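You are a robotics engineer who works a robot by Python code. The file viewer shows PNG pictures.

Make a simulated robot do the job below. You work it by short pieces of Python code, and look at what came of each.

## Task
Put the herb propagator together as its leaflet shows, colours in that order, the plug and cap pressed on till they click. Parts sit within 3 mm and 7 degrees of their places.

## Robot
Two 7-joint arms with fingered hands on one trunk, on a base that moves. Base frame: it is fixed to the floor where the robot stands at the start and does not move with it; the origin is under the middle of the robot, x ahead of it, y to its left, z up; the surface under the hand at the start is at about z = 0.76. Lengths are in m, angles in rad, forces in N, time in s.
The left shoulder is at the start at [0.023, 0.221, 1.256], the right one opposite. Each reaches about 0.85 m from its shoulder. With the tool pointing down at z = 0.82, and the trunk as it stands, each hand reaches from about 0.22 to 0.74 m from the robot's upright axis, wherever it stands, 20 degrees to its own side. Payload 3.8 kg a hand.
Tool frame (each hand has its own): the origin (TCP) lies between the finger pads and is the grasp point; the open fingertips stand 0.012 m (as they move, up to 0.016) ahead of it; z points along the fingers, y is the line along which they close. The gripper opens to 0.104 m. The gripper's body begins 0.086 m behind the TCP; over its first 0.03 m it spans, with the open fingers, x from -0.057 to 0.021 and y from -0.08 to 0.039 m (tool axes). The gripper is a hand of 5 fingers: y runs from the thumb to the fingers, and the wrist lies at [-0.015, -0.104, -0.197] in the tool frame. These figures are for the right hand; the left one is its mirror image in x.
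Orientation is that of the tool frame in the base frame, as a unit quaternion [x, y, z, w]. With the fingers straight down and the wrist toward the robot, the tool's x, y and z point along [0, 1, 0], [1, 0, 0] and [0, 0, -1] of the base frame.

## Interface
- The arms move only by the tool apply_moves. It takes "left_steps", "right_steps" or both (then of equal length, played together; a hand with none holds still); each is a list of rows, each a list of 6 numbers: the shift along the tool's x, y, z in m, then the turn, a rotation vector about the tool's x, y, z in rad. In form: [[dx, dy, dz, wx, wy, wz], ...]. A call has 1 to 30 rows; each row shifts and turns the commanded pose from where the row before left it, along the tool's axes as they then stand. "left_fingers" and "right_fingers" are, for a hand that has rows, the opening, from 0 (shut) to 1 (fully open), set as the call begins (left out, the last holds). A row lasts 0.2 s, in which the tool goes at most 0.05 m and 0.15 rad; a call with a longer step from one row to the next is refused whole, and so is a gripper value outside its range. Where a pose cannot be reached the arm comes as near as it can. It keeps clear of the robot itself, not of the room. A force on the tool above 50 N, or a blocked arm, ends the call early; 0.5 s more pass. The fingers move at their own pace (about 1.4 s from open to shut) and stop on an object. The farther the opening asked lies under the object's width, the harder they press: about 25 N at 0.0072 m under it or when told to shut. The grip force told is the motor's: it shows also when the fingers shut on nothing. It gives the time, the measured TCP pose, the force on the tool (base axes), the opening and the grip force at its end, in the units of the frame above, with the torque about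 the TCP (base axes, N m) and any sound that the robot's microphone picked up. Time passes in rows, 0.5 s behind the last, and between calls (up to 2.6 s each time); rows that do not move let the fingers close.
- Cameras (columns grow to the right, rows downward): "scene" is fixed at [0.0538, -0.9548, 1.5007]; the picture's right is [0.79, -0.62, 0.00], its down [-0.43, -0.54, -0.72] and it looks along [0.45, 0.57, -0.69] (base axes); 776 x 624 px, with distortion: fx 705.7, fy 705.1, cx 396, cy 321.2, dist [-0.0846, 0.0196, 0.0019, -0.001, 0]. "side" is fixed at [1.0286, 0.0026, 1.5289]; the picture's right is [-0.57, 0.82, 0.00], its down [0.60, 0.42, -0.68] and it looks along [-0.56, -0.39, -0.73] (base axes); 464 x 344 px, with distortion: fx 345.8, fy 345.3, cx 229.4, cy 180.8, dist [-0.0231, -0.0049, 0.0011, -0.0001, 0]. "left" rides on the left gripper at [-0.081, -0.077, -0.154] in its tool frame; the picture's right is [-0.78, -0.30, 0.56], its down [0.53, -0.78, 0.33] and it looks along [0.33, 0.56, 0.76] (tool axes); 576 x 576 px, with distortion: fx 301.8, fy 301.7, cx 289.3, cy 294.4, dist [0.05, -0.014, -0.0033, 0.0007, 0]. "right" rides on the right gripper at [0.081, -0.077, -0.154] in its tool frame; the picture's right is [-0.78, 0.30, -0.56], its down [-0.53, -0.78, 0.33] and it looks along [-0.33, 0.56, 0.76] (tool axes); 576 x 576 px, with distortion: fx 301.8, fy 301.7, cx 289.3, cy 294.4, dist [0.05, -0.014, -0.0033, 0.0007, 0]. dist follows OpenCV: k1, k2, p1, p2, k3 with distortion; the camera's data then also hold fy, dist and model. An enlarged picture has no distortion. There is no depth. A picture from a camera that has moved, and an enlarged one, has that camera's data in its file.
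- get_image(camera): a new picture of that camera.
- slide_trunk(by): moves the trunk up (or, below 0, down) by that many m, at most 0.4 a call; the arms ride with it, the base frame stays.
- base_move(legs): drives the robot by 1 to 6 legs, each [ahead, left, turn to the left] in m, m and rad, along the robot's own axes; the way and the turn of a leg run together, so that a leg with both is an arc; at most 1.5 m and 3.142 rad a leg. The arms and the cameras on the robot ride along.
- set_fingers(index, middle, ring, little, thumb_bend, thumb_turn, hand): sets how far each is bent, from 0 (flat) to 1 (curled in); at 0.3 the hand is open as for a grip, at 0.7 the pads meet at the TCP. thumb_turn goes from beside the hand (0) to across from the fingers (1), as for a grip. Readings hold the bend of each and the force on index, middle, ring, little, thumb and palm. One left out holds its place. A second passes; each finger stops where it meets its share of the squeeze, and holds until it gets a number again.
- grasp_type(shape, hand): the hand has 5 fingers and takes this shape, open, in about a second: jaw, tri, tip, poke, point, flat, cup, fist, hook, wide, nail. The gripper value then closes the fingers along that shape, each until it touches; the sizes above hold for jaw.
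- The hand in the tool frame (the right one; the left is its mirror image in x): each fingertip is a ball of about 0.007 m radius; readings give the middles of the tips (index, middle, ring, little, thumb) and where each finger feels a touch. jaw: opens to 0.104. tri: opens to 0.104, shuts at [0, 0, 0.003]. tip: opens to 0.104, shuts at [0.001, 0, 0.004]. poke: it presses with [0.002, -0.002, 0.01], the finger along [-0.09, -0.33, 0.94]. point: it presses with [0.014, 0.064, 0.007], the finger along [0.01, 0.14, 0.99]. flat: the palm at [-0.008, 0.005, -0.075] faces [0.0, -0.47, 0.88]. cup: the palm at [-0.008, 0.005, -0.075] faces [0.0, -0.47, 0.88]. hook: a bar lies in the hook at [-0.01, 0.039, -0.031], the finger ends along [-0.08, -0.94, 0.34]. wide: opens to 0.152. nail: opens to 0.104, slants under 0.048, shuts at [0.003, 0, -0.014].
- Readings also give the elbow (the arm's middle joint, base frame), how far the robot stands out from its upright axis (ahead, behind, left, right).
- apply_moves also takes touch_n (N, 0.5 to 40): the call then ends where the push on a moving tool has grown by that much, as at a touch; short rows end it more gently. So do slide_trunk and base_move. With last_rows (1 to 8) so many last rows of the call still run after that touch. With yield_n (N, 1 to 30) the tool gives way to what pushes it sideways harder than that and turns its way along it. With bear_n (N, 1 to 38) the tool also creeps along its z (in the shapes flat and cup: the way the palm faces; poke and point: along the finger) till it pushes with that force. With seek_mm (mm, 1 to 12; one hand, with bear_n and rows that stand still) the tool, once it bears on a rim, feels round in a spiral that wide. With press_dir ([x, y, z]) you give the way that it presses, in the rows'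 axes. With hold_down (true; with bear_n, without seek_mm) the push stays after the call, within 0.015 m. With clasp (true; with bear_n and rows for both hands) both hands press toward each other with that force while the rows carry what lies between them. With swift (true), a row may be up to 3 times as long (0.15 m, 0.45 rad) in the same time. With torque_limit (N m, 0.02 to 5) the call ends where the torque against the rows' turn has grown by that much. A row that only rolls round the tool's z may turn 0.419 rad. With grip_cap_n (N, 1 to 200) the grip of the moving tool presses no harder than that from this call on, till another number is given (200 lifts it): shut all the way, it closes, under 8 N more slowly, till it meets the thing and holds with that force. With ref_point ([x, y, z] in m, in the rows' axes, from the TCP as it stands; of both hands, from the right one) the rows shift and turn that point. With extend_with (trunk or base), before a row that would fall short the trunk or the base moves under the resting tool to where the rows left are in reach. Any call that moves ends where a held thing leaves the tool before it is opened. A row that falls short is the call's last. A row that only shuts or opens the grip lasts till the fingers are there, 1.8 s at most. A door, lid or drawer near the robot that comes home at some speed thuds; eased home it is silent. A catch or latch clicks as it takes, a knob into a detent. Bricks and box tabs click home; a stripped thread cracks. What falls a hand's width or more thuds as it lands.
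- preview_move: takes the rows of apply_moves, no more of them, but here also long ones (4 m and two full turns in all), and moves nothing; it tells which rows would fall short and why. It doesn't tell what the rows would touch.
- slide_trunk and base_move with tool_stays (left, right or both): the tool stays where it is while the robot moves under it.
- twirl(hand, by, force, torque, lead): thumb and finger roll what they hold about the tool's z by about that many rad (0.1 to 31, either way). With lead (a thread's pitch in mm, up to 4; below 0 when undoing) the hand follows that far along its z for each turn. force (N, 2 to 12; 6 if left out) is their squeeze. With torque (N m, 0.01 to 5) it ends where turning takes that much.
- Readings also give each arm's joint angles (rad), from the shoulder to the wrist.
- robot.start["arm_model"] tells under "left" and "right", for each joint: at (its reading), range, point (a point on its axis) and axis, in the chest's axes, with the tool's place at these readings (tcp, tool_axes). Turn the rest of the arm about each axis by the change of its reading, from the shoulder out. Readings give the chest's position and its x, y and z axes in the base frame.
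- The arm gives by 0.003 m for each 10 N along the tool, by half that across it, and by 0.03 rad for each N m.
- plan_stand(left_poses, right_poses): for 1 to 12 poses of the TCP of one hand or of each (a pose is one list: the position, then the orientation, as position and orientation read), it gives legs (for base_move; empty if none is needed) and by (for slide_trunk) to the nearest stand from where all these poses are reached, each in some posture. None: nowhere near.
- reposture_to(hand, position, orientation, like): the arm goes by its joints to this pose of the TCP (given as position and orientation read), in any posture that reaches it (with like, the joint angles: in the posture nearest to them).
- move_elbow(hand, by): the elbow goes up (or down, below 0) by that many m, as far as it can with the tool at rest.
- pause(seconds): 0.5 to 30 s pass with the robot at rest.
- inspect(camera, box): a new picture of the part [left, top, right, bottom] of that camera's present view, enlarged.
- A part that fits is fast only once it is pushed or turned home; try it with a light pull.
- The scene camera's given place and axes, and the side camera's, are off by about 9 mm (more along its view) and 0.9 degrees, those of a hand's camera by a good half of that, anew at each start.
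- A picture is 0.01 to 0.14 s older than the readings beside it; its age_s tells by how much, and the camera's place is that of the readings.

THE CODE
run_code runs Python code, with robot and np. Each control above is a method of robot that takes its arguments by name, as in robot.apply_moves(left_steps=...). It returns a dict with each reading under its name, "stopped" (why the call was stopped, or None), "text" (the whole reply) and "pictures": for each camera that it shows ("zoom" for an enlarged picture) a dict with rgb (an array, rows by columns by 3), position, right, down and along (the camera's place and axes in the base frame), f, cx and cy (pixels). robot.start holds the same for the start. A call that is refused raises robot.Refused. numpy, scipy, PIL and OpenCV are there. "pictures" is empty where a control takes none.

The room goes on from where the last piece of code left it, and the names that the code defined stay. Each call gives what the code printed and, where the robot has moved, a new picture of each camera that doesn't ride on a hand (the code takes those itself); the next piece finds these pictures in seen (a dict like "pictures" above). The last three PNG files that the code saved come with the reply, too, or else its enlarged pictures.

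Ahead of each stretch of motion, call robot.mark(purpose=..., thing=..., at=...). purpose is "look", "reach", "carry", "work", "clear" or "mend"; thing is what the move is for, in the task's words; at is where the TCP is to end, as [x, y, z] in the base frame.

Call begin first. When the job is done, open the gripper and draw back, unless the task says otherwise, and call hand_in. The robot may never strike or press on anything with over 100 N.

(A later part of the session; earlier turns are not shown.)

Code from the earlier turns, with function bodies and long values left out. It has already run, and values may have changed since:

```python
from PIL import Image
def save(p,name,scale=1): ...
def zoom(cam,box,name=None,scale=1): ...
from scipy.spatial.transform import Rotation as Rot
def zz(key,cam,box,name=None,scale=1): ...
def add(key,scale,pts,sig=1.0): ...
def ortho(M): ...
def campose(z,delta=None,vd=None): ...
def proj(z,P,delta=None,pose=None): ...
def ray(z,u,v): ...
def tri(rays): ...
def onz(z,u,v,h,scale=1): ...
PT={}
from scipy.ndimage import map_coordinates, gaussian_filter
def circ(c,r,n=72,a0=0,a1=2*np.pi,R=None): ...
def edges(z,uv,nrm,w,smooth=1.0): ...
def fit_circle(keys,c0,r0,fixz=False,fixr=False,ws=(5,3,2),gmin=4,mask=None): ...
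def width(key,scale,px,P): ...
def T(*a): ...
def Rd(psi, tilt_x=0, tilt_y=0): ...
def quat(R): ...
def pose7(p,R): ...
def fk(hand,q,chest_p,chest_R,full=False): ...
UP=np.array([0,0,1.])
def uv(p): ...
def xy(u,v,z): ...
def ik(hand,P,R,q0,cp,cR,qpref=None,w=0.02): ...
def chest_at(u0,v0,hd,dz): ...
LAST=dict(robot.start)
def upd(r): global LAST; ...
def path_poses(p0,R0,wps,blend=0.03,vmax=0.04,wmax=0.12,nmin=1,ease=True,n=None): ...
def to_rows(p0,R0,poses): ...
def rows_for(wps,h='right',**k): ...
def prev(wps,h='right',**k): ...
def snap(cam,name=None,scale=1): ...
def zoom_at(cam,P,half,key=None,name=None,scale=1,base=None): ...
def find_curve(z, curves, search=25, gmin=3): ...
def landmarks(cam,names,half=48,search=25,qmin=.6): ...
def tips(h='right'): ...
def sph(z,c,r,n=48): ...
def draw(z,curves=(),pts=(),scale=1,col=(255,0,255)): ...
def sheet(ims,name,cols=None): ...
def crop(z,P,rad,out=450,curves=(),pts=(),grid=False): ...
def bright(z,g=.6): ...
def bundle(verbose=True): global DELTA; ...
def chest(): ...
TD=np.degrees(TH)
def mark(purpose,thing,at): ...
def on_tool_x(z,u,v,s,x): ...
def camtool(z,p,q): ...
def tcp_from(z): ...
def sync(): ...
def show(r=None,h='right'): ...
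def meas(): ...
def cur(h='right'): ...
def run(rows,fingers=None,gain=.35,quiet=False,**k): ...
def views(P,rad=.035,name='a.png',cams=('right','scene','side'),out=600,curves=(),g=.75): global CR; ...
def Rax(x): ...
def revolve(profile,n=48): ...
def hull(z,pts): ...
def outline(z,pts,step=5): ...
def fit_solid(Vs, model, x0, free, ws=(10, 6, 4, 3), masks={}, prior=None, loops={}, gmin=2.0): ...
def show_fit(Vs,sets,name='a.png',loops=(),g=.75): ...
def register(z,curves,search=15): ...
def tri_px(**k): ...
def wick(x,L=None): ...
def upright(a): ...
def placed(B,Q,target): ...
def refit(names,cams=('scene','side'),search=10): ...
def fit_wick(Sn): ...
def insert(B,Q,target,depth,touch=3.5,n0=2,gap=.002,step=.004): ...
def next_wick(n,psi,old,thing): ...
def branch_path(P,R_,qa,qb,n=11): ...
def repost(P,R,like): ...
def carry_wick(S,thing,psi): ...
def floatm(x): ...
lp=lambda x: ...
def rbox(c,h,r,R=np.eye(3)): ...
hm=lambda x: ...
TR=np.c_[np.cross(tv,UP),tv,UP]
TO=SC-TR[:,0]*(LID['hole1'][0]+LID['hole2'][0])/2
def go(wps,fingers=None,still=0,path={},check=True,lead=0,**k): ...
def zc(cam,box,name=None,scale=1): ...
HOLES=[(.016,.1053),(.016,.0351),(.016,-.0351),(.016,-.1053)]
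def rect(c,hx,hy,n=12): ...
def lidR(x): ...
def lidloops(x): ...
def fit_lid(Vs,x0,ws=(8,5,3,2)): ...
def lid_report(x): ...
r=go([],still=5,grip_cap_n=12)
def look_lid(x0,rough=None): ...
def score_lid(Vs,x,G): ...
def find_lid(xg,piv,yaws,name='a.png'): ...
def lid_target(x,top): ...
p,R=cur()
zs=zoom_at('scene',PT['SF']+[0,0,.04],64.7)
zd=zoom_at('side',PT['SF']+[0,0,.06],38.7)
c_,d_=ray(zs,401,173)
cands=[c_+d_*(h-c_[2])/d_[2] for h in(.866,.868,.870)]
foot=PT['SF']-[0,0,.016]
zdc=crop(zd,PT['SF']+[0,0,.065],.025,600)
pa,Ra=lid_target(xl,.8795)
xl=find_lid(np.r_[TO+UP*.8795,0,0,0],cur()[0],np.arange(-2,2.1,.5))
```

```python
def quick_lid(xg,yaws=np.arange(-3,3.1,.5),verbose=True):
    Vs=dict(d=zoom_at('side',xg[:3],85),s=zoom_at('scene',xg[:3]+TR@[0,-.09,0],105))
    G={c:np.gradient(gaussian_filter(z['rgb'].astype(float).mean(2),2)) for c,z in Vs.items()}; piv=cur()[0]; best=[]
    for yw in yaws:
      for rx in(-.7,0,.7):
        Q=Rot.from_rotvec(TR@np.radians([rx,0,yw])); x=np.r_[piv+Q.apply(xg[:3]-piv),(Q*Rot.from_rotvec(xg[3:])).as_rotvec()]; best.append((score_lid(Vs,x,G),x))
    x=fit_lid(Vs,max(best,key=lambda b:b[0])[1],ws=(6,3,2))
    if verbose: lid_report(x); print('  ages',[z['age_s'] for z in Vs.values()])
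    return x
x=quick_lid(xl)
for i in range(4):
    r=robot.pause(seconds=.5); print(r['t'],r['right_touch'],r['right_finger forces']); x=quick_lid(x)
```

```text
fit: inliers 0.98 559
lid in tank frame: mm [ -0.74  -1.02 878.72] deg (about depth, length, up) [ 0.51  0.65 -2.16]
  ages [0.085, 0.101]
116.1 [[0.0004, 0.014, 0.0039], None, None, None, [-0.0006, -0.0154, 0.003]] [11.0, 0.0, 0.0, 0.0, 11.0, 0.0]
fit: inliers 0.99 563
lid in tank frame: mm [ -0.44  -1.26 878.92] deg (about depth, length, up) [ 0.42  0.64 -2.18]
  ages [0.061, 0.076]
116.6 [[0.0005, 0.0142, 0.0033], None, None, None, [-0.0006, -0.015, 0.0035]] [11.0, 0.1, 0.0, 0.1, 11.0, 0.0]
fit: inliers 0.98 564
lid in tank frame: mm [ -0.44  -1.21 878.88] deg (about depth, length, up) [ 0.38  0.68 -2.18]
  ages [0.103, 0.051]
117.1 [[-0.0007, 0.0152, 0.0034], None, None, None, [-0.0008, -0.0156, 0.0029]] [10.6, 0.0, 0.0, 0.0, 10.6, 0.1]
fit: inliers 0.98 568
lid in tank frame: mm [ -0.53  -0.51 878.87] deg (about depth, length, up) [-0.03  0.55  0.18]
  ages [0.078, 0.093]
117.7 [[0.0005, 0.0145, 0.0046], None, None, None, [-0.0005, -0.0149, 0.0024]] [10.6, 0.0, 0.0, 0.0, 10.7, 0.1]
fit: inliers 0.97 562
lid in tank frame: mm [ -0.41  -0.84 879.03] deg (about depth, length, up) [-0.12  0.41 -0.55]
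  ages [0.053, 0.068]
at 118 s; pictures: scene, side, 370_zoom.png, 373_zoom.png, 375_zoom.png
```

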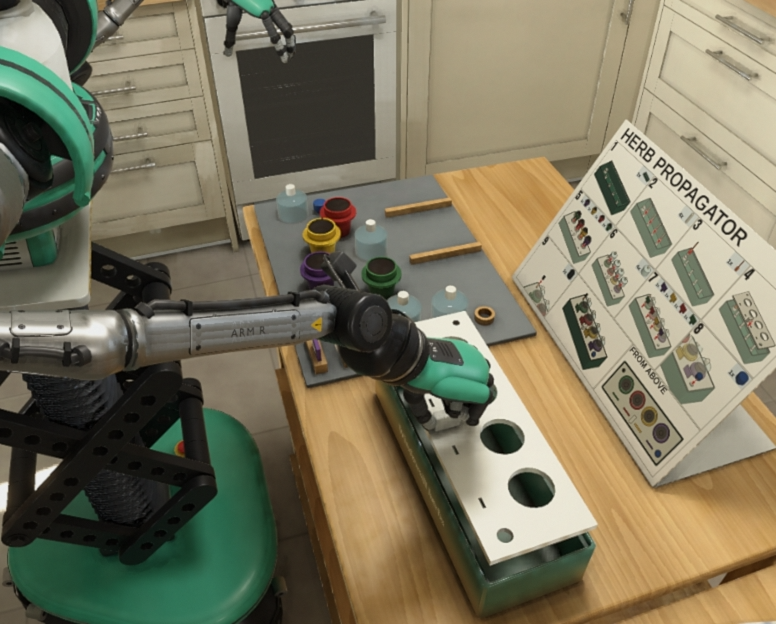

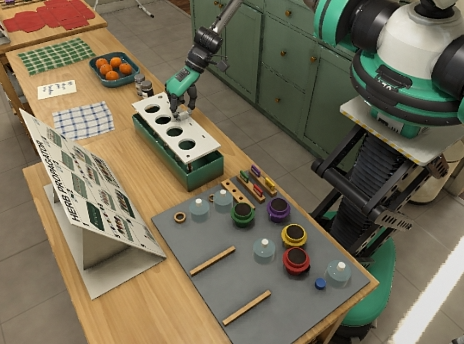

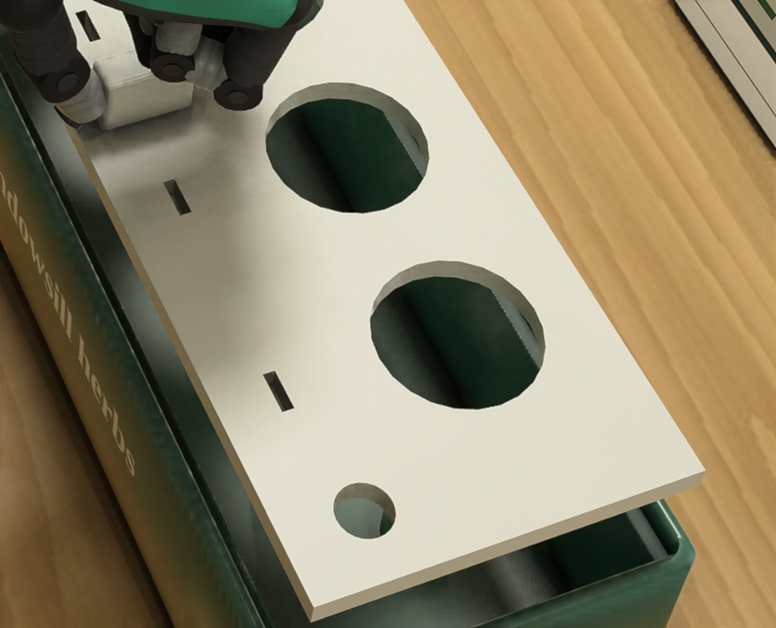

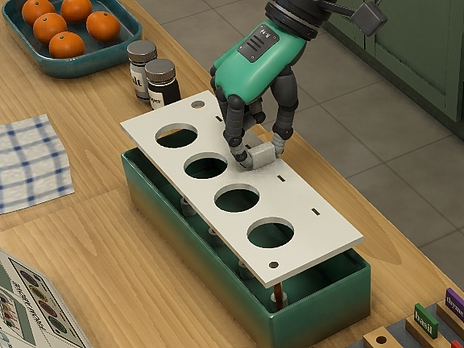

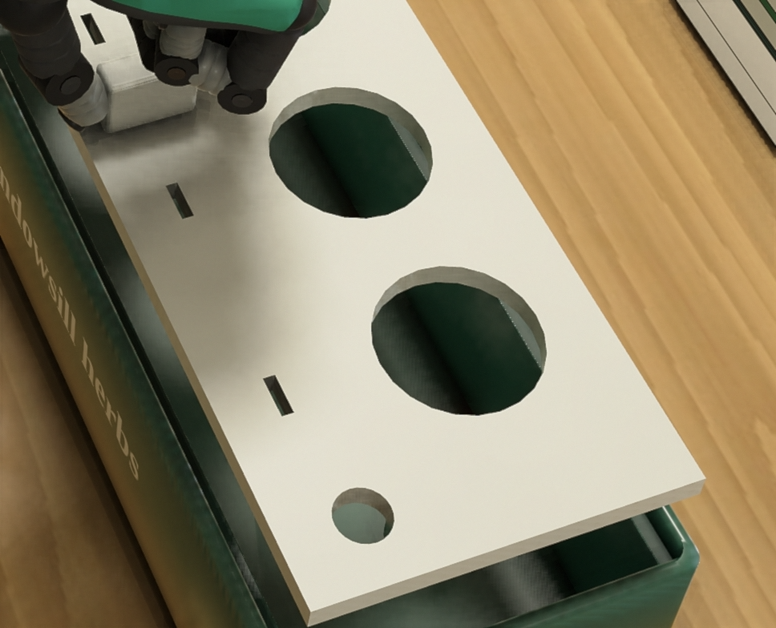

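```python
TIP=np.array([.0392,.1487,.8675])
def hole_off(x): return (TR.T@(lidR(x)@[.039,.1491,-.007]+x[:3]-TO)-TIP)*1000
mark('carry','lid onto the tank',cur()[0]-[0,0,.043])
go([],still=4,grip_cap_n=9.5)
x=quick_lid(x); print(hole_off(x)); xs=[x]
for i in range(2):
    robot.pause(seconds=.5); x=quick_lid(x); print(hole_off(x)); xs.append(x)
Image.new('RGB',(8,8)).save('a.png')
```

```text
t 118.6 stop: None | uv [ 0.5866 -0.4252  0.8952] read [ 0.5874 -0.425   0.895 ] F [0.8, -0.3, -2.0] M [-0.01, 0.05, 0.02] open 0.025 grip 9.7 ff [9.0, 0.1, 0.1, 0.0, 8.9, 0.1]
   extra {'left_mean force': [-0.11, 0.01, -0.01], 'right_mean force': [0.07, -0.15, -1.64], 'right_touch': [[-0.0001, 0.0146, 0.0039], None, None, None, [-0.0002, -0.0145, 0.0033]]}
   cam-aim [-0.8 -0.8  0.5] read-aim [ 0.8  0.2 -0.2] rot [-1.6  2.8 -2.1]
fit: inliers 0.98 561
lid in tank frame: mm [ -0.48  -1.39 878.85] deg (about depth, length, up) [ 0.1   0.14 -2.16]
  ages [0.077, 0.093]
[ 4.8865 -2.5465  4.51  ]
fit: inliers 0.99 559
lid in tank frame: mm [ -0.5   -1.27 878.85] deg (about depth, length, up) [-0.2   0.08 -1.59]
  ages [0.053, 0.068]
[ 3.4164 -2.0323  3.7818]
fit: inliers 0.98 558
lid in tank frame: mm [ -0.52  -1.33 878.83] deg (about depth, length, up) [-0.39  0.07 -1.6 ]
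  ages [0.095, 0.11]
[ 3.4191 -2.1326  3.2612]
at 120 s; pictures: scene, side, a.png
```

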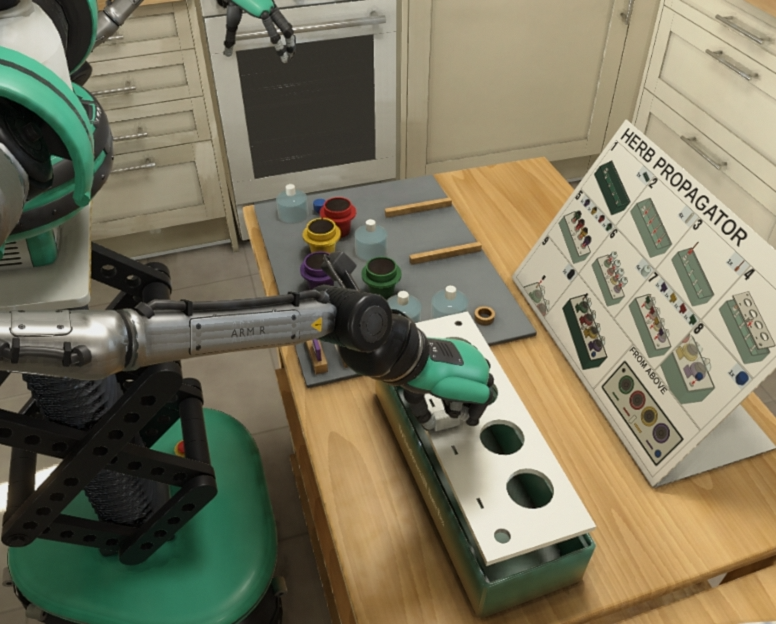

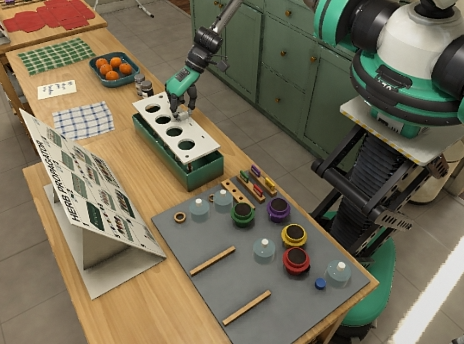

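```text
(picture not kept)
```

```python
pa,Ra=lid_target(x,.8785)
go([(pa,Ra)],path=dict(n=3),quiet=True)
x=quick_lid(np.r_[TO+UP*.8785,0,0,0]); h=hole_off(x); print(h)
if np.linalg.norm(h[:2])<2.2:
    p,R=cur(); d=-TR@np.r_[h[:2],0]/1000*.6
    go([(p+d-[0,0,.004],R),(p+d-[0,0,.014],R)],path=dict(n=4,ease=False),touch_n=3)
    x=quick_lid(np.r_[TO+UP*.8645,0,0,0]); print(hole_off(x))
zoom_at('side',PT['SF']+[0,0,.07],38.7,name='a.png',scale=2); zoom_at('scene',PT['SF']+[0,0,.07],64.7,name='b.png');
```

```text
fit: inliers 0.98 562
lid in tank frame: mm [ -0.06  -0.29 879.37] deg (about depth, length, up) [ 0.44 -0.15 -0.03]
  ages [0.106, 0.054]
[-0.1714  0.14    6.1228]
t 121.7 stop: None | uv [ 0.5869 -0.4251  0.8812] read [ 0.587  -0.4236  0.88  ] F [-1.4, -0.1, -0.7] M [0.05, 0.01, -0.02] open 0.025 grip 10.1 ff [8.6, 0.1, 0.1, 0.0, 8.7, 0.0]
   extra {'right_touch': [[0.0005, 0.0149, 0.0041], None, None, None, [0.0005, -0.0153, 0.0024]]}
   cam-aim [-1.5  0.   1.3] read-aim [-0.2  1.8 -1.1] rot [-2.8 -3.  -1.2]
fit: inliers 0.98 563
lid in tank frame: mm [ -0.53   0.01 865.62] deg (about depth, length, up) [-0.12 -0.14  0.03]
  ages [0.103, 0.051]
[-0.7862  0.4175 -9.0787]
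at 122 s; pictures: scene, side, a.png, b.png
```

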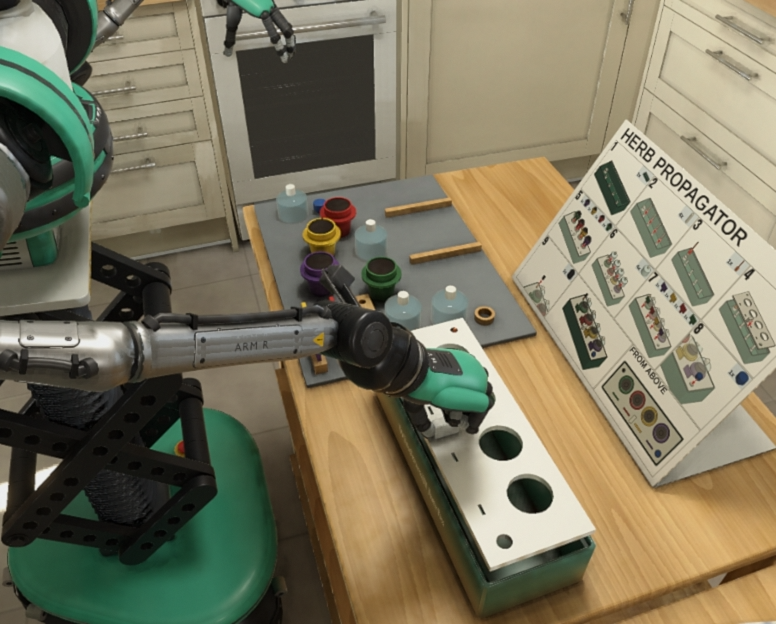

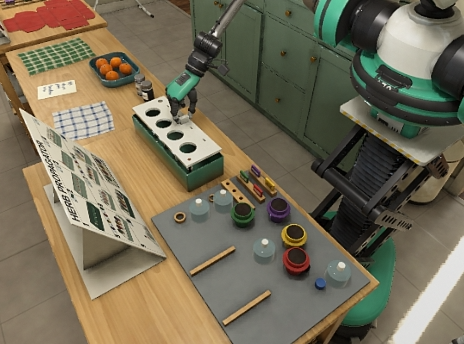

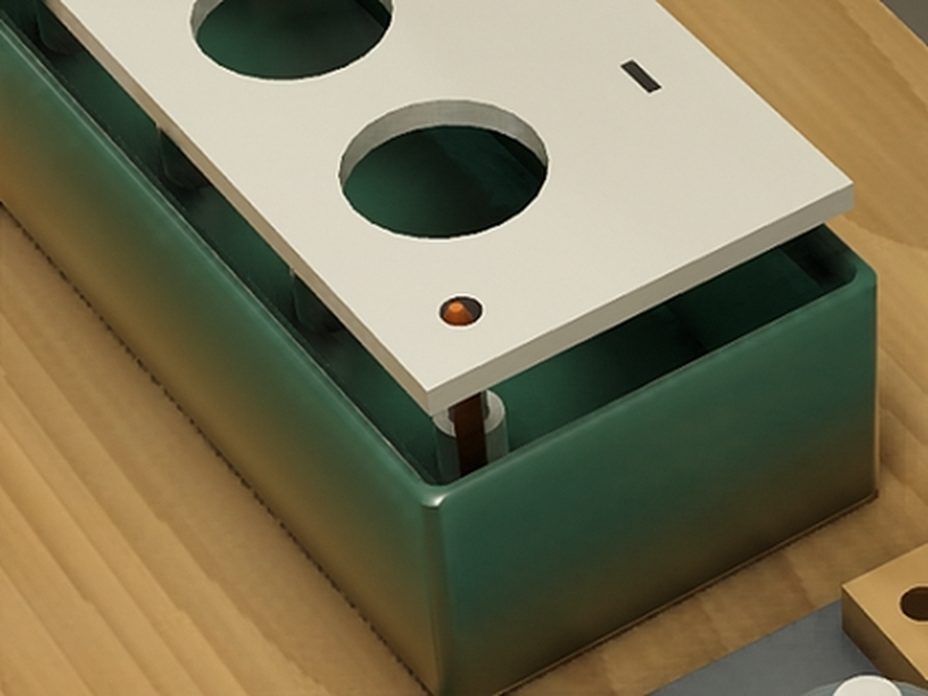

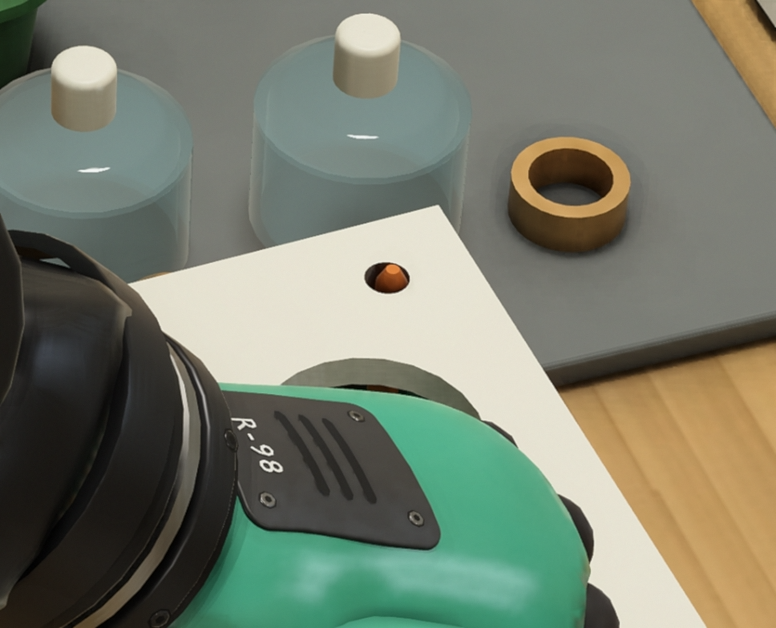

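```python
p,R=cur(); d=TR@[.0004,0,0]
go([(p+d-[0,0,.0195],R)],path=dict(n=4),quiet=True)
x=quick_lid(np.r_[TO+UP*.846,0,0,0]); e=TR.T@(x[:3]-TO); ang=np.degrees(TR.T@x[3:])
if abs(ang[2])<.6 and np.abs(e[:2]).max()<.0012:
    pa,Ra=lid_target(x,.8455); p,R=cur()
    poses=[(pa,Ra)]+[(pa-UP*.011*(i+1)/4,Ra) for i in range(4)]
    run(to_rows(p,R,poses),touch_n=4)
    x=quick_lid(np.r_[TO+UP*.837,0,0,0])
zoom('side',[120,95,240,195],'a.png',2.5); zoom('scene',[420,430,620,624],'b.png',1.3);
```

```text
fit: inliers 0.97 585
lid in tank frame: mm [  0.22  -0.77 844.27] deg (about depth, length, up) [ 0.06 -0.17  0.07]
  ages [0.083, 0.098]
t 124.2 stop: None | uv [ 0.5872 -0.4247  0.8517] read [ 0.5883 -0.4252  0.8499] F [0.3, -0.2, 0.8] M [0.05, 0.04, 0.0] open 0.0248 grip 9.7 ff [8.9, 0.1, 0.0, 0.0, 9.6, 0.0]
   extra {'right_touch': [[0.0003, 0.0148, 0.0048], None, None, None, [0.0004, -0.0153, 0.0028]]}
   cam-aim [-0.4 -1.2  1.6] read-aim [ 1.2 -0.9 -1.9] rot [ 0.8  3.9 -0.7]
fit: inliers 0.99 589
lid in tank frame: mm [  0.16  -0.16 836.25] deg (about depth, length, up) [ 0.07 -0.21  0.12]
  ages [0.063, 0.078]
at 124 s; pictures: scene, side, a.png, b.png
```

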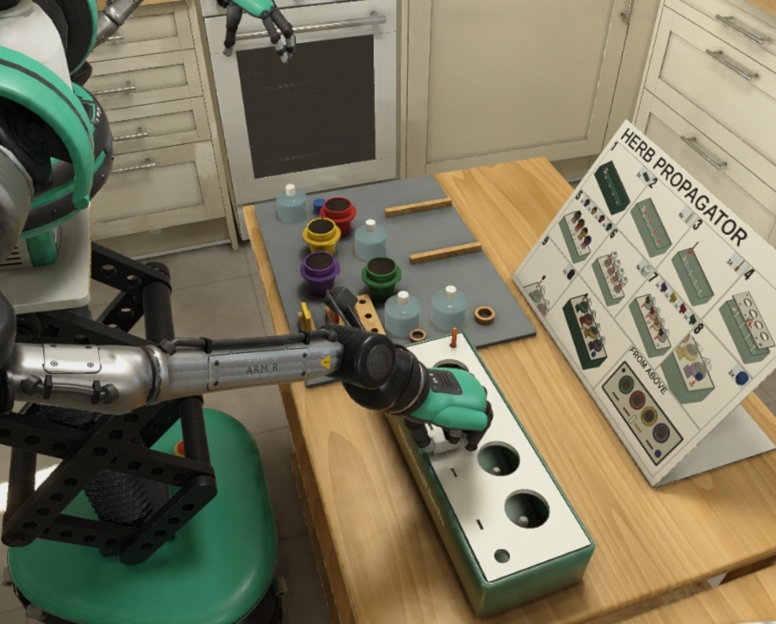

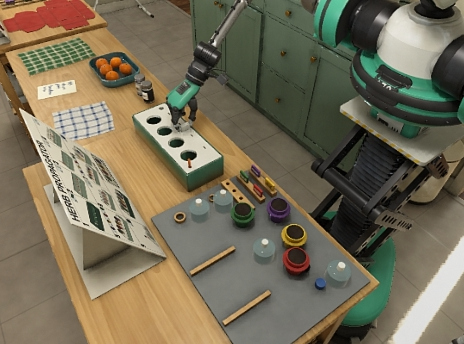

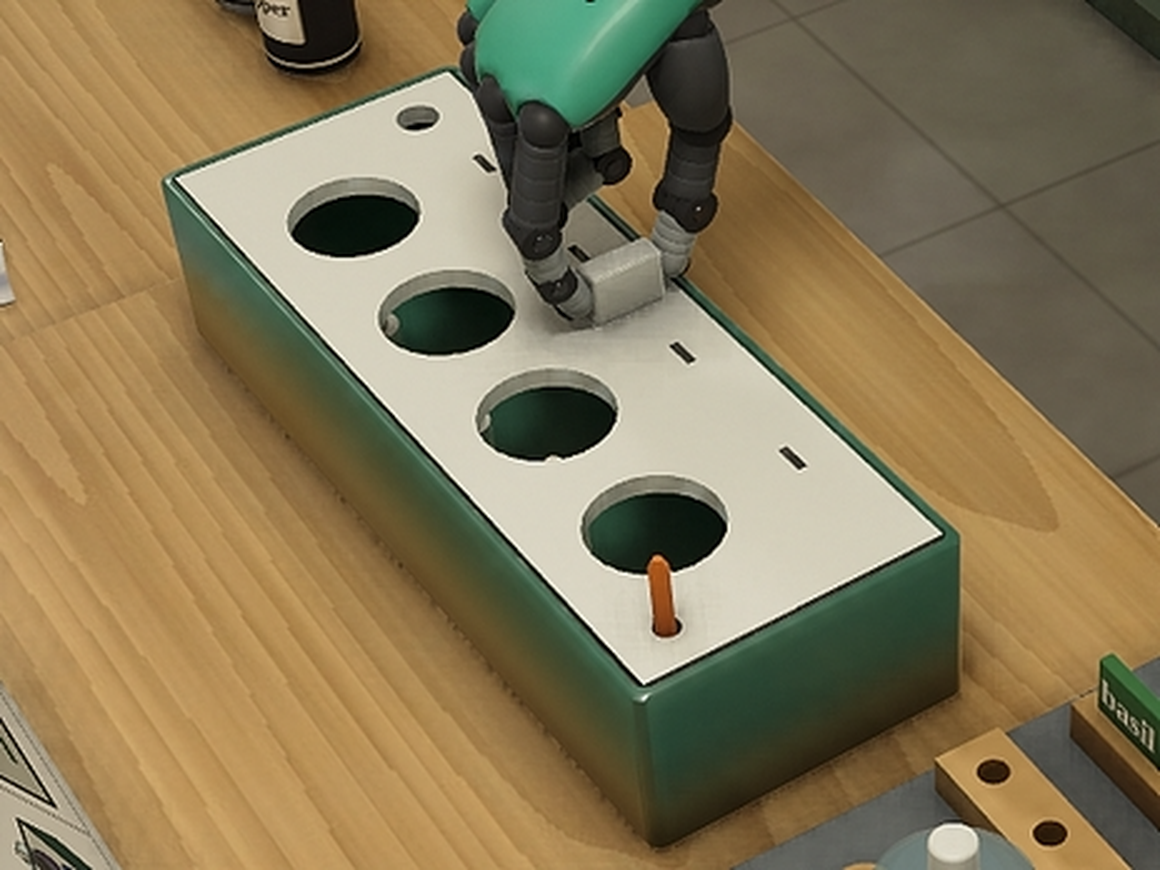

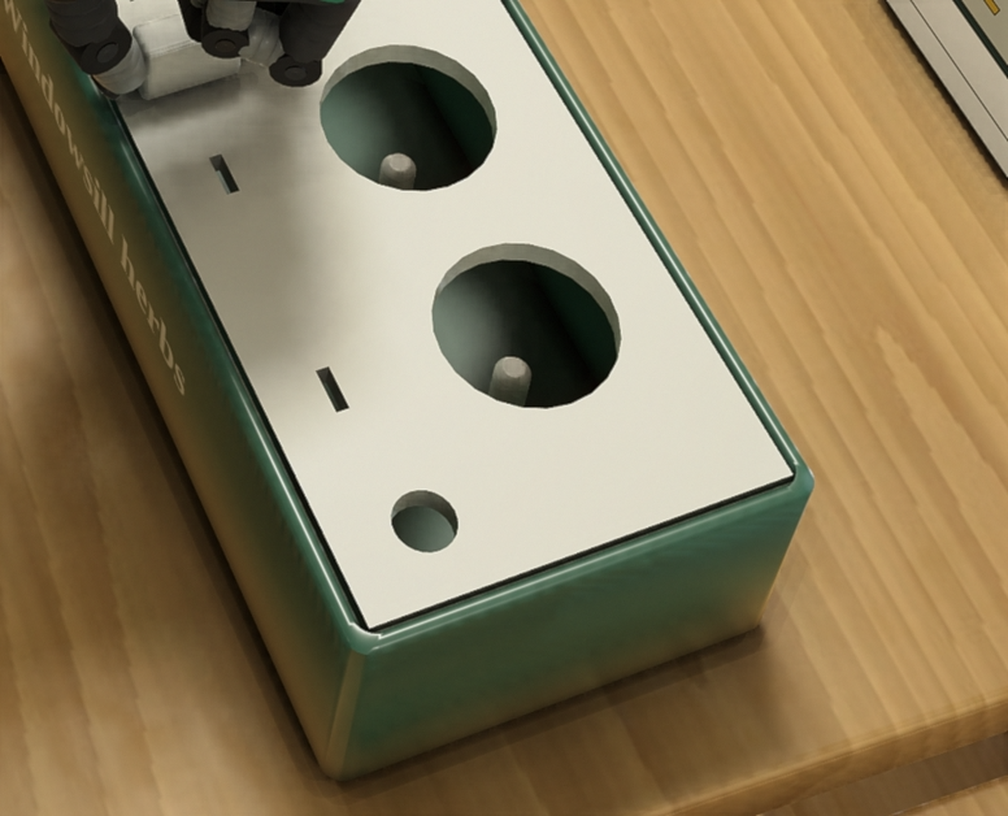

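```python
XL=x.copy()
def potloops(x): 
    Rr=Rax(x); return [circ([0,0,0],.0235,60)@Rr.T+x[:3],circ([0,0,0],.0214,60)@Rr.T+x[:3]]
def locate(guess,loops,cams=('scene','side'),rad=.045,search=30,name=None,free=[0,1,2],out=450):
    Vs=views(guess,rad,name=None,cams=cams,out=out); rs=[]
    x=np.r_[guess,0,0,0]
    for c,z in CR.items():
        d,q,sc=find_curve(z,loops(x),search)
        if q>.35: rs.append(ray(z,*(proj(z,guess)+d)))
    P=np.mean([c+d*(guess[2]-c[2])/d[2] for c,d in rs],0)
    x=fit_solid(CR,lambda x:[],np.r_[P,0,0,0],free,ws=(3,2),loops={c:loops for c in CR},gmin=3)
    return x[:3],[draw(bright(z,.8),loops(x)) for z in CR.values()]
ims=[];POT={}
for n,gs in dict(purple=PT['potP'],yellow=PT['potY'],red=xy(.599,.118,.8257),green=xy(.6175,-.074,.8257)).items():
    gs=gs.copy(); gs[2]=.8257
    POT[n],im=locate(gs,potloops,search=60 if n=='red' else 15); ims+=im; print(n,uv(POT[n]))
sheet(ims,'a.png',4)
```

```text
fit: inliers 0.93 238
purple [ 0.53   -0.0326  0.8261]
fit: inliers 0.88 234
yellow [0.5527 0.0548 0.8261]
fit: inliers 0.85 223
red [0.5937 0.1076 0.826 ]
fit: inliers 0.99 240
green [ 0.6172 -0.0727  0.826 ]
at 124 s; pictures: a.png
```

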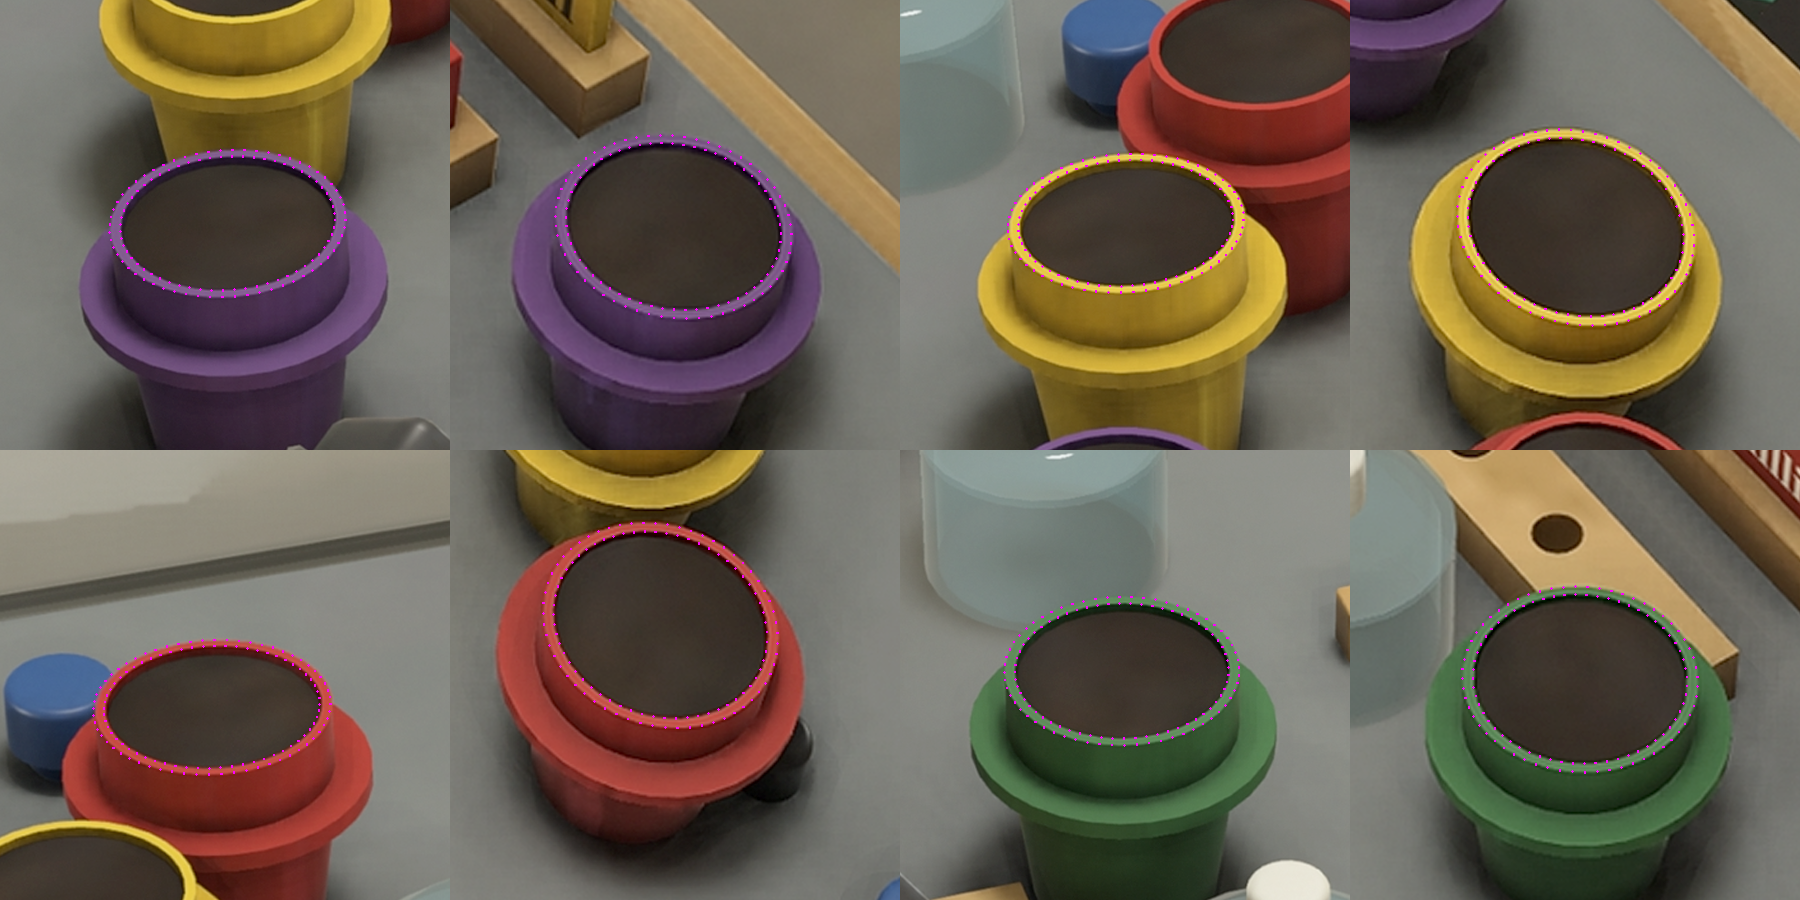

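```python
def reach(g,Rg,thing,fingers,zs=.92,up=.04,vmax=.034,ztop2=None,lead=1):
    p,R=cur(); mark('reach',thing,g)
    return go([(np.r_[p[:2],max(zs,p[2]+up)],R),(np.r_[g[:2],ztop2 or zs],Rg),(g,Rg)],fingers=fingers,lead=lead,path=dict(blend=.04,vmax=vmax))
def pot_grasp(n,psi): 
    Rg=Rd(TD+psi); return np.r_[POT[n][:2],.8243]+Rg@[-.0003,.0005,0],Rg
def check_pot(n):
    tp=tips(); views(POT[n]-[0,0,.003],.055,curves=potloops(np.r_[POT[n],0,0,0])[:1]+[circ(tp[i],.0003) for i in(0,4)],out=520)
g,Rg=pot_grasp('purple',10)
reach(g,Rg,'purple pot',.58,zs=.915,ztop2=.90); check_pot('purple')
```

```text
t 129.4 stop: None | uv [ 0.5305 -0.0326  0.8242] read [ 0.5306 -0.0321  0.8232] F [0.1, -0.7, -0.3] M [0.0, 0.01, 0.01] open 0.0622 grip 0.1 ff [0.1, 0.0, 0.1, 0.0, 0.0, 0.0]
   cam-aim [-0.   0.7  0.8] read-aim [ 0.1  0.7 -1.1] rot [ 0.1 -3.2 -2.6]
   q [0.707, 0.613, -1.201, 2.225, 0.197, -1.529, 1.136]
at 129 s; pictures: scene, side, a.png
```

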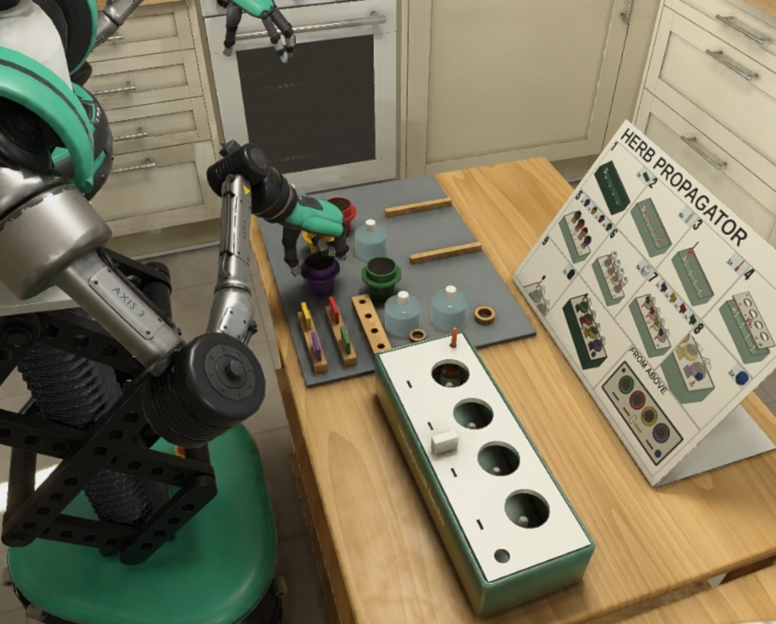

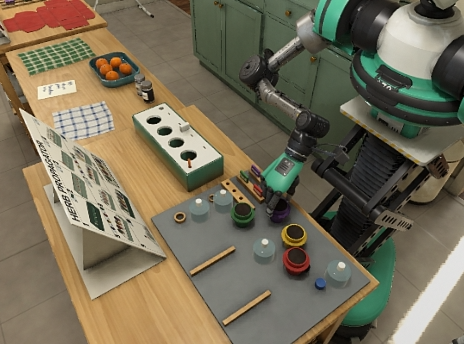

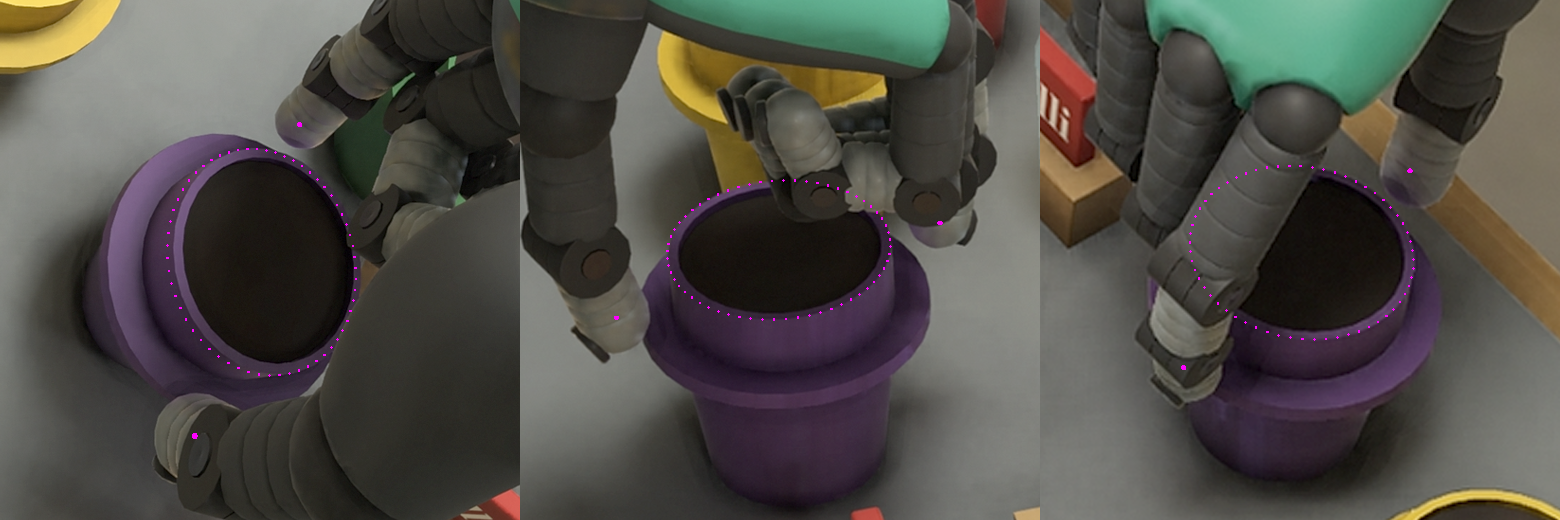

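```python
XL=fit_lid(look_lid(XL),XL,ws=(3,2)); lid_report(XL)
def L2W(a,b,h=0): return XL[:3]+lidR(XL)@np.array([a,b,0])+UP*h
def carry(target,Rp,thing,final,zs,rise=.03,vmax=.034,blend=.04):
    p,R=cur(); mark('carry',thing,final)
    return go([(p+[0,0,rise],R),(np.r_[p[:2],zs],R),(np.r_[target[:2],zs],Rp),(target,Rp)],path=dict(blend=blend,vmax=vmax))
def grip(n,fix=None):
    if fix is None: go([],fingers=0,still=1,grip_cap_n=n)
    else:
        p,R=cur(); go([(p+fix,R)],fingers=0,still=4,grip_cap_n=n,path=dict(n=1))
    f=LAST['right_finger forces']; assert f[0]>n*.5 and f[4]>n*.5,f
def carry_pot(n,i,psi,fix=None):
    grip(8,fix); p,R=cur(); Rp=Rd(TD+psi); off=R.T@(POT[n]-p)
    H=L2W(*HOLES[i]); t=H+UP*(.0165+.026)-Rp@off
    carry(t,Rp,n+' pot into its hole',t-UP*.026,.94)
    return fit_pot(H+UP*.0425)
def fit_pot(gs):
    Vs=views(gs-UP*.01,.055,name=None,out=520)
    reg=[L2W(*h)+circ([0,0,0],.0246,48) for h in HOLES]
    x=np.r_[gs,0,0,0]
    lp=lambda x:potloops(x)+[circ([0,0,-.013],.0311,60)@Rax(x).T+x[:3]]
    C2={c:CR[c] for c in('scene','side')}
    x=fit_solid(C2,lambda x:[],x,[0,1,2],ws=(10,6,4),loops={c:lp for c in C2},gmin=3)
    x=fit_solid(C2,lambda x:[],x,[0,1,2,3,4],ws=(4,3,2),loops={c:lp for c in C2},gmin=3)
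    a=Rax(x)[:,2]; print('rim off',(uv(x[:3]-gs)*1000).round(1),'axis',uv(a))
    sheet([draw(bright(z,.75),lp(x)) for z in CR.values()],'a.png'); return x
xp=carry_pot('purple',3,-5,fix=xy(0,-.0008,0))
```

```text
fit: inliers 0.99 1134
lid in tank frame: mm [  0.25  -0.1  836.13] deg (about depth, length, up) [ 0.05 -0.11  0.14]
t 131.7 stop: None | uv [ 0.5305 -0.0331  0.8242] read [ 0.5303 -0.0329  0.8231] F [-0.8, -0.2, -0.4] M [0.03, 0.0, -0.01] open 0.0403 grip 7.8 ff [7.9, 0.1, 0.0, 0.0, 7.5, 0.1]
   extra {'left_mean force': [0.09, -0.05, 0.03], 'right_mean force': [0.06, -0.02, 0.0], 'right_touch': [[0.0005, 0.0207, 0.0041], None, None, None, [-0.0007, -0.0244, 0.003]]}
   cam-aim [-0.   0.8  0.8] read-aim [-0.2  0.5 -1.1] rot [ 1.5 -2.7 -3. ]
t 136.6 stop: None | uv [ 0.6449 -0.5286  0.8767] read [ 0.6444 -0.5282  0.876 ] F [-0.3, 0.5, -1.0] M [0.0, -0.01, 0.0] open 0.0401 grip 8.1 ff [7.5, 0.0, 0.0, 0.1, 7.5, 0.0]
   extra {'right_touch': [[0.0007, 0.0203, 0.0044], None, None, None, [-0.0012, -0.0248, 0.0025]]}
   cam-aim [-1.3  1.4  1.1] read-aim [-1.   0.8 -0.6] rot [1.5 1.1 3.3]
   q [0.435, 1.546, -0.583, 1.62, 1.395, -0.677, 0.227]
fit: inliers 0.45 154
fit: inliers 0.86 102
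rim off [-0.3  0.1  0.6] axis [-0.0017  0.0001  1.    ]
at 137 s; pictures: scene, side, a.png
```

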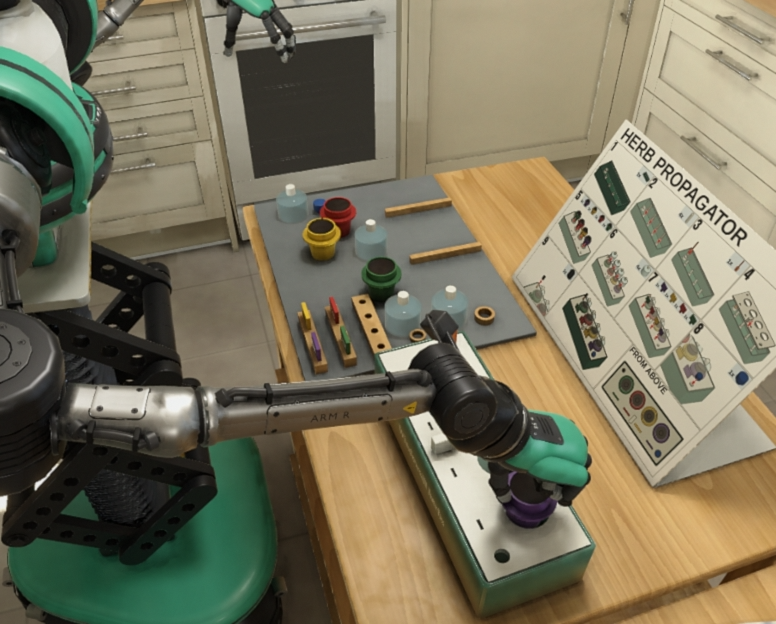

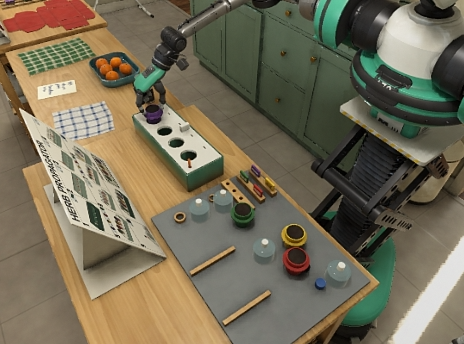

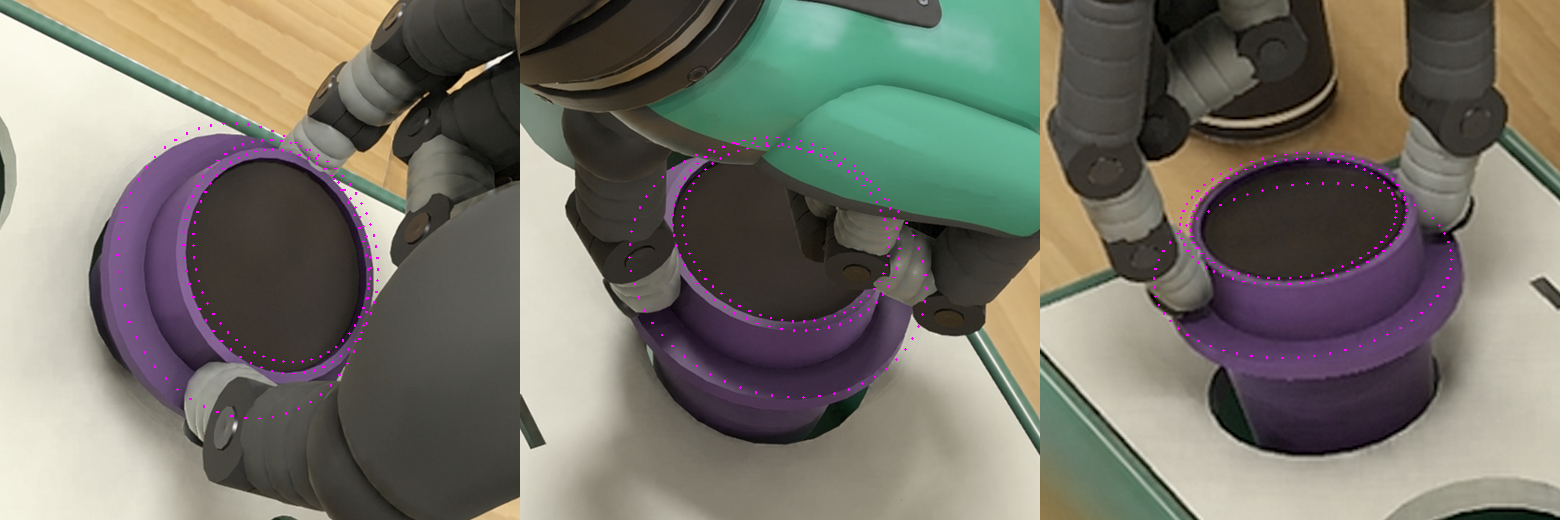

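```python
def grads(Vs,s=1.5): return {c:np.gradient(gaussian_filter(z['rgb'].astype(float),(s,s,0)),axis=(0,1)) for c,z in Vs.items()}
def score_loops(Vs,G,loops,cap=6):
    sc=0
    for c,z in Vs.items():
        H,W=z['rgb'].shape[:2]
        for l in loops:
            u=proj(z,l); tg=np.roll(u,-1,0)-np.roll(u,1,0); n=np.c_[tg[:,1],-tg[:,0]]; n/=np.linalg.norm(n,axis=1)[:,None]
            ok=(u[:,0]>0)&(u[:,1]>0)&(u[:,0]<W-1)&(u[:,1]<H-1); u=u[ok].round().astype(int); n=n[ok]
            sc+=np.minimum(np.linalg.norm(G[c][1][u[:,1],u[:,0]]*n[:,:1]+G[c][0][u[:,1],u[:,0]]*n[:,1:],axis=1),cap).sum()
    return sc
def fit_round(gs,lp,rad=.055,out=520,span=(.004,.004,.002),step=.0007,cams=('scene','side'),centre=None,g=.55,tilt=True):
    views(gs if centre is None else centre,rad,name=None,out=out)
    C2={c:bright(CR[c],g) for c in cams}; G=grads(C2); best=[]
    L0=lp(np.r_[0,0,0,0,0,0.])
    for a in np.arange(-span[0],span[0]+1e-6,step):
      for b in np.arange(-span[1],span[1]+1e-6,step):
        for h in np.arange(-span[2],span[2]+1e-6,step*1.4):
            P=gs+xy(a,b,h); best.append((score_loops(C2,G,[l+P for l in L0]),P))
    x=np.r_[max(best,key=lambda t:t[0])[1],0,0,0]
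    x=fit_solid(C2,lambda x:[],x,[0,1,2,3,4] if tilt else [0,1,2],ws=(4,3,2),loops={c:lp for c in C2},gmin=1.5)
    a=Rax(x)[:,2]; print('off',(uv(x[:3]-gs)*1000).round(1),'axis',uv(a))
    sheet([draw(bright(z,.7),lp(x)) for z in CR.values()],'a.png'); return x
potlp=lambda x:potloops(x)+[circ([0,0,-.013],.0311,60)@Rax(x).T+x[:3]]
def fit_pot(gs): return fit_round(gs,potlp,centre=gs-UP*.01)
xp=fit_pot(L2W(*HOLES[3],.0425))
```

```text
fit: inliers 0.92 215
off [-2.2  0.8  0. ] axis [0.0166 0.0088 0.9998]
at 137 s; pictures: a.png
```

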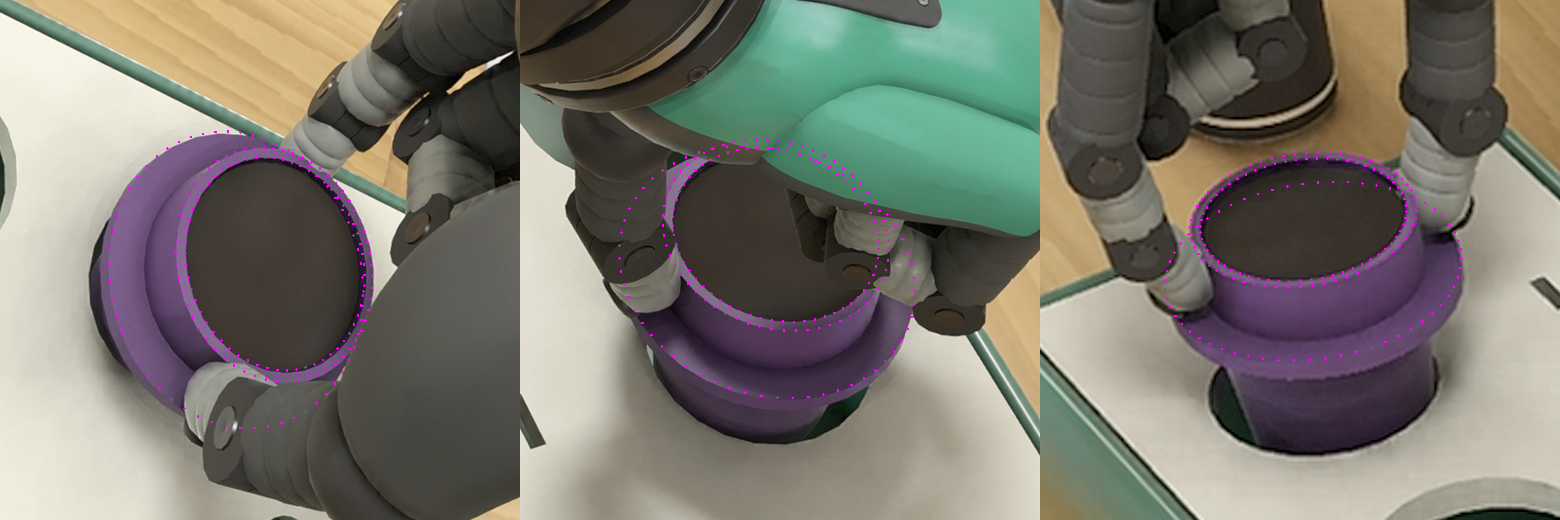

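```python
def seat(xo,final,extra=.0012,touch=3.5,first=.005,step=.005):
    # xo: pose of the part's reference point; final: where that point belongs
    a=Rax(xo)[:,2]; h=xo[2]-final[2]
    pa,Ra=placed(xo[:3],upright(a),final+UP*(h-first)); p,R=cur(); D=h-first+extra; n1=int(np.ceil(D/step))
    poses=path_poses(p,R,[(pa,Ra)],n=2,ease=False)+[(pa-UP*D*(i+1)/n1,Ra) for i in range(n1)]
    r=run(to_rows(p,R,poses),touch_n=touch); left=cur()[0][2]-(pa[2]-(h-first)); print('left to go mm',round(left*1000,1)); return left
left=seat(xp,L2W(*HOLES[3],.0165))
xq=fit_round(L2W(*HOLES[3],.0165),potlp,span=(.0015,.0015,.003))
def pot_grasp(n,psi): 
    Rg=Rd(TD+psi); return np.r_[POT[n][:2],.8245]+Rg@[.0002,.0015,0],Rg
```

```text
t 138.9 stop: stopped in row 7 (right hand): the force on the tool changed by as much as was asked; the commanded pose now lies on the row's line, as far along as the tool got | uv [ 0.6475 -0.5289  0.8521] read [ 0.6474 -0.5293  0.8514] F [-0.6, -1.0, 1.2] M [0.0, 0.04, 0.03] open 0.0397 grip 7.6 ff [8.0, 0.0, 0.0, 0.0, 7.8, 0.0]
   extra {'right_touch': [[0.0002, 0.0213, 0.0042], None, None, None, [-0.0015, -0.0245, 0.0033]], 'stopped in row 7 (right hand)': "the force on the tool changed by as much as was asked; the commanded pose now lies on the row's line, as far along as the tool got"}
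   cam-aim [0.4 0.8 3.4] read-aim [0.2 0.  1.9] rot [-0.3 -2.   2.5]
left to go mm 1.4
fit: inliers 0.95 201
off [ 1.1 -0.8  1.5] axis [ 0.003  -0.0047  1.    ]
at 139 s; pictures: scene, side, a.png
```

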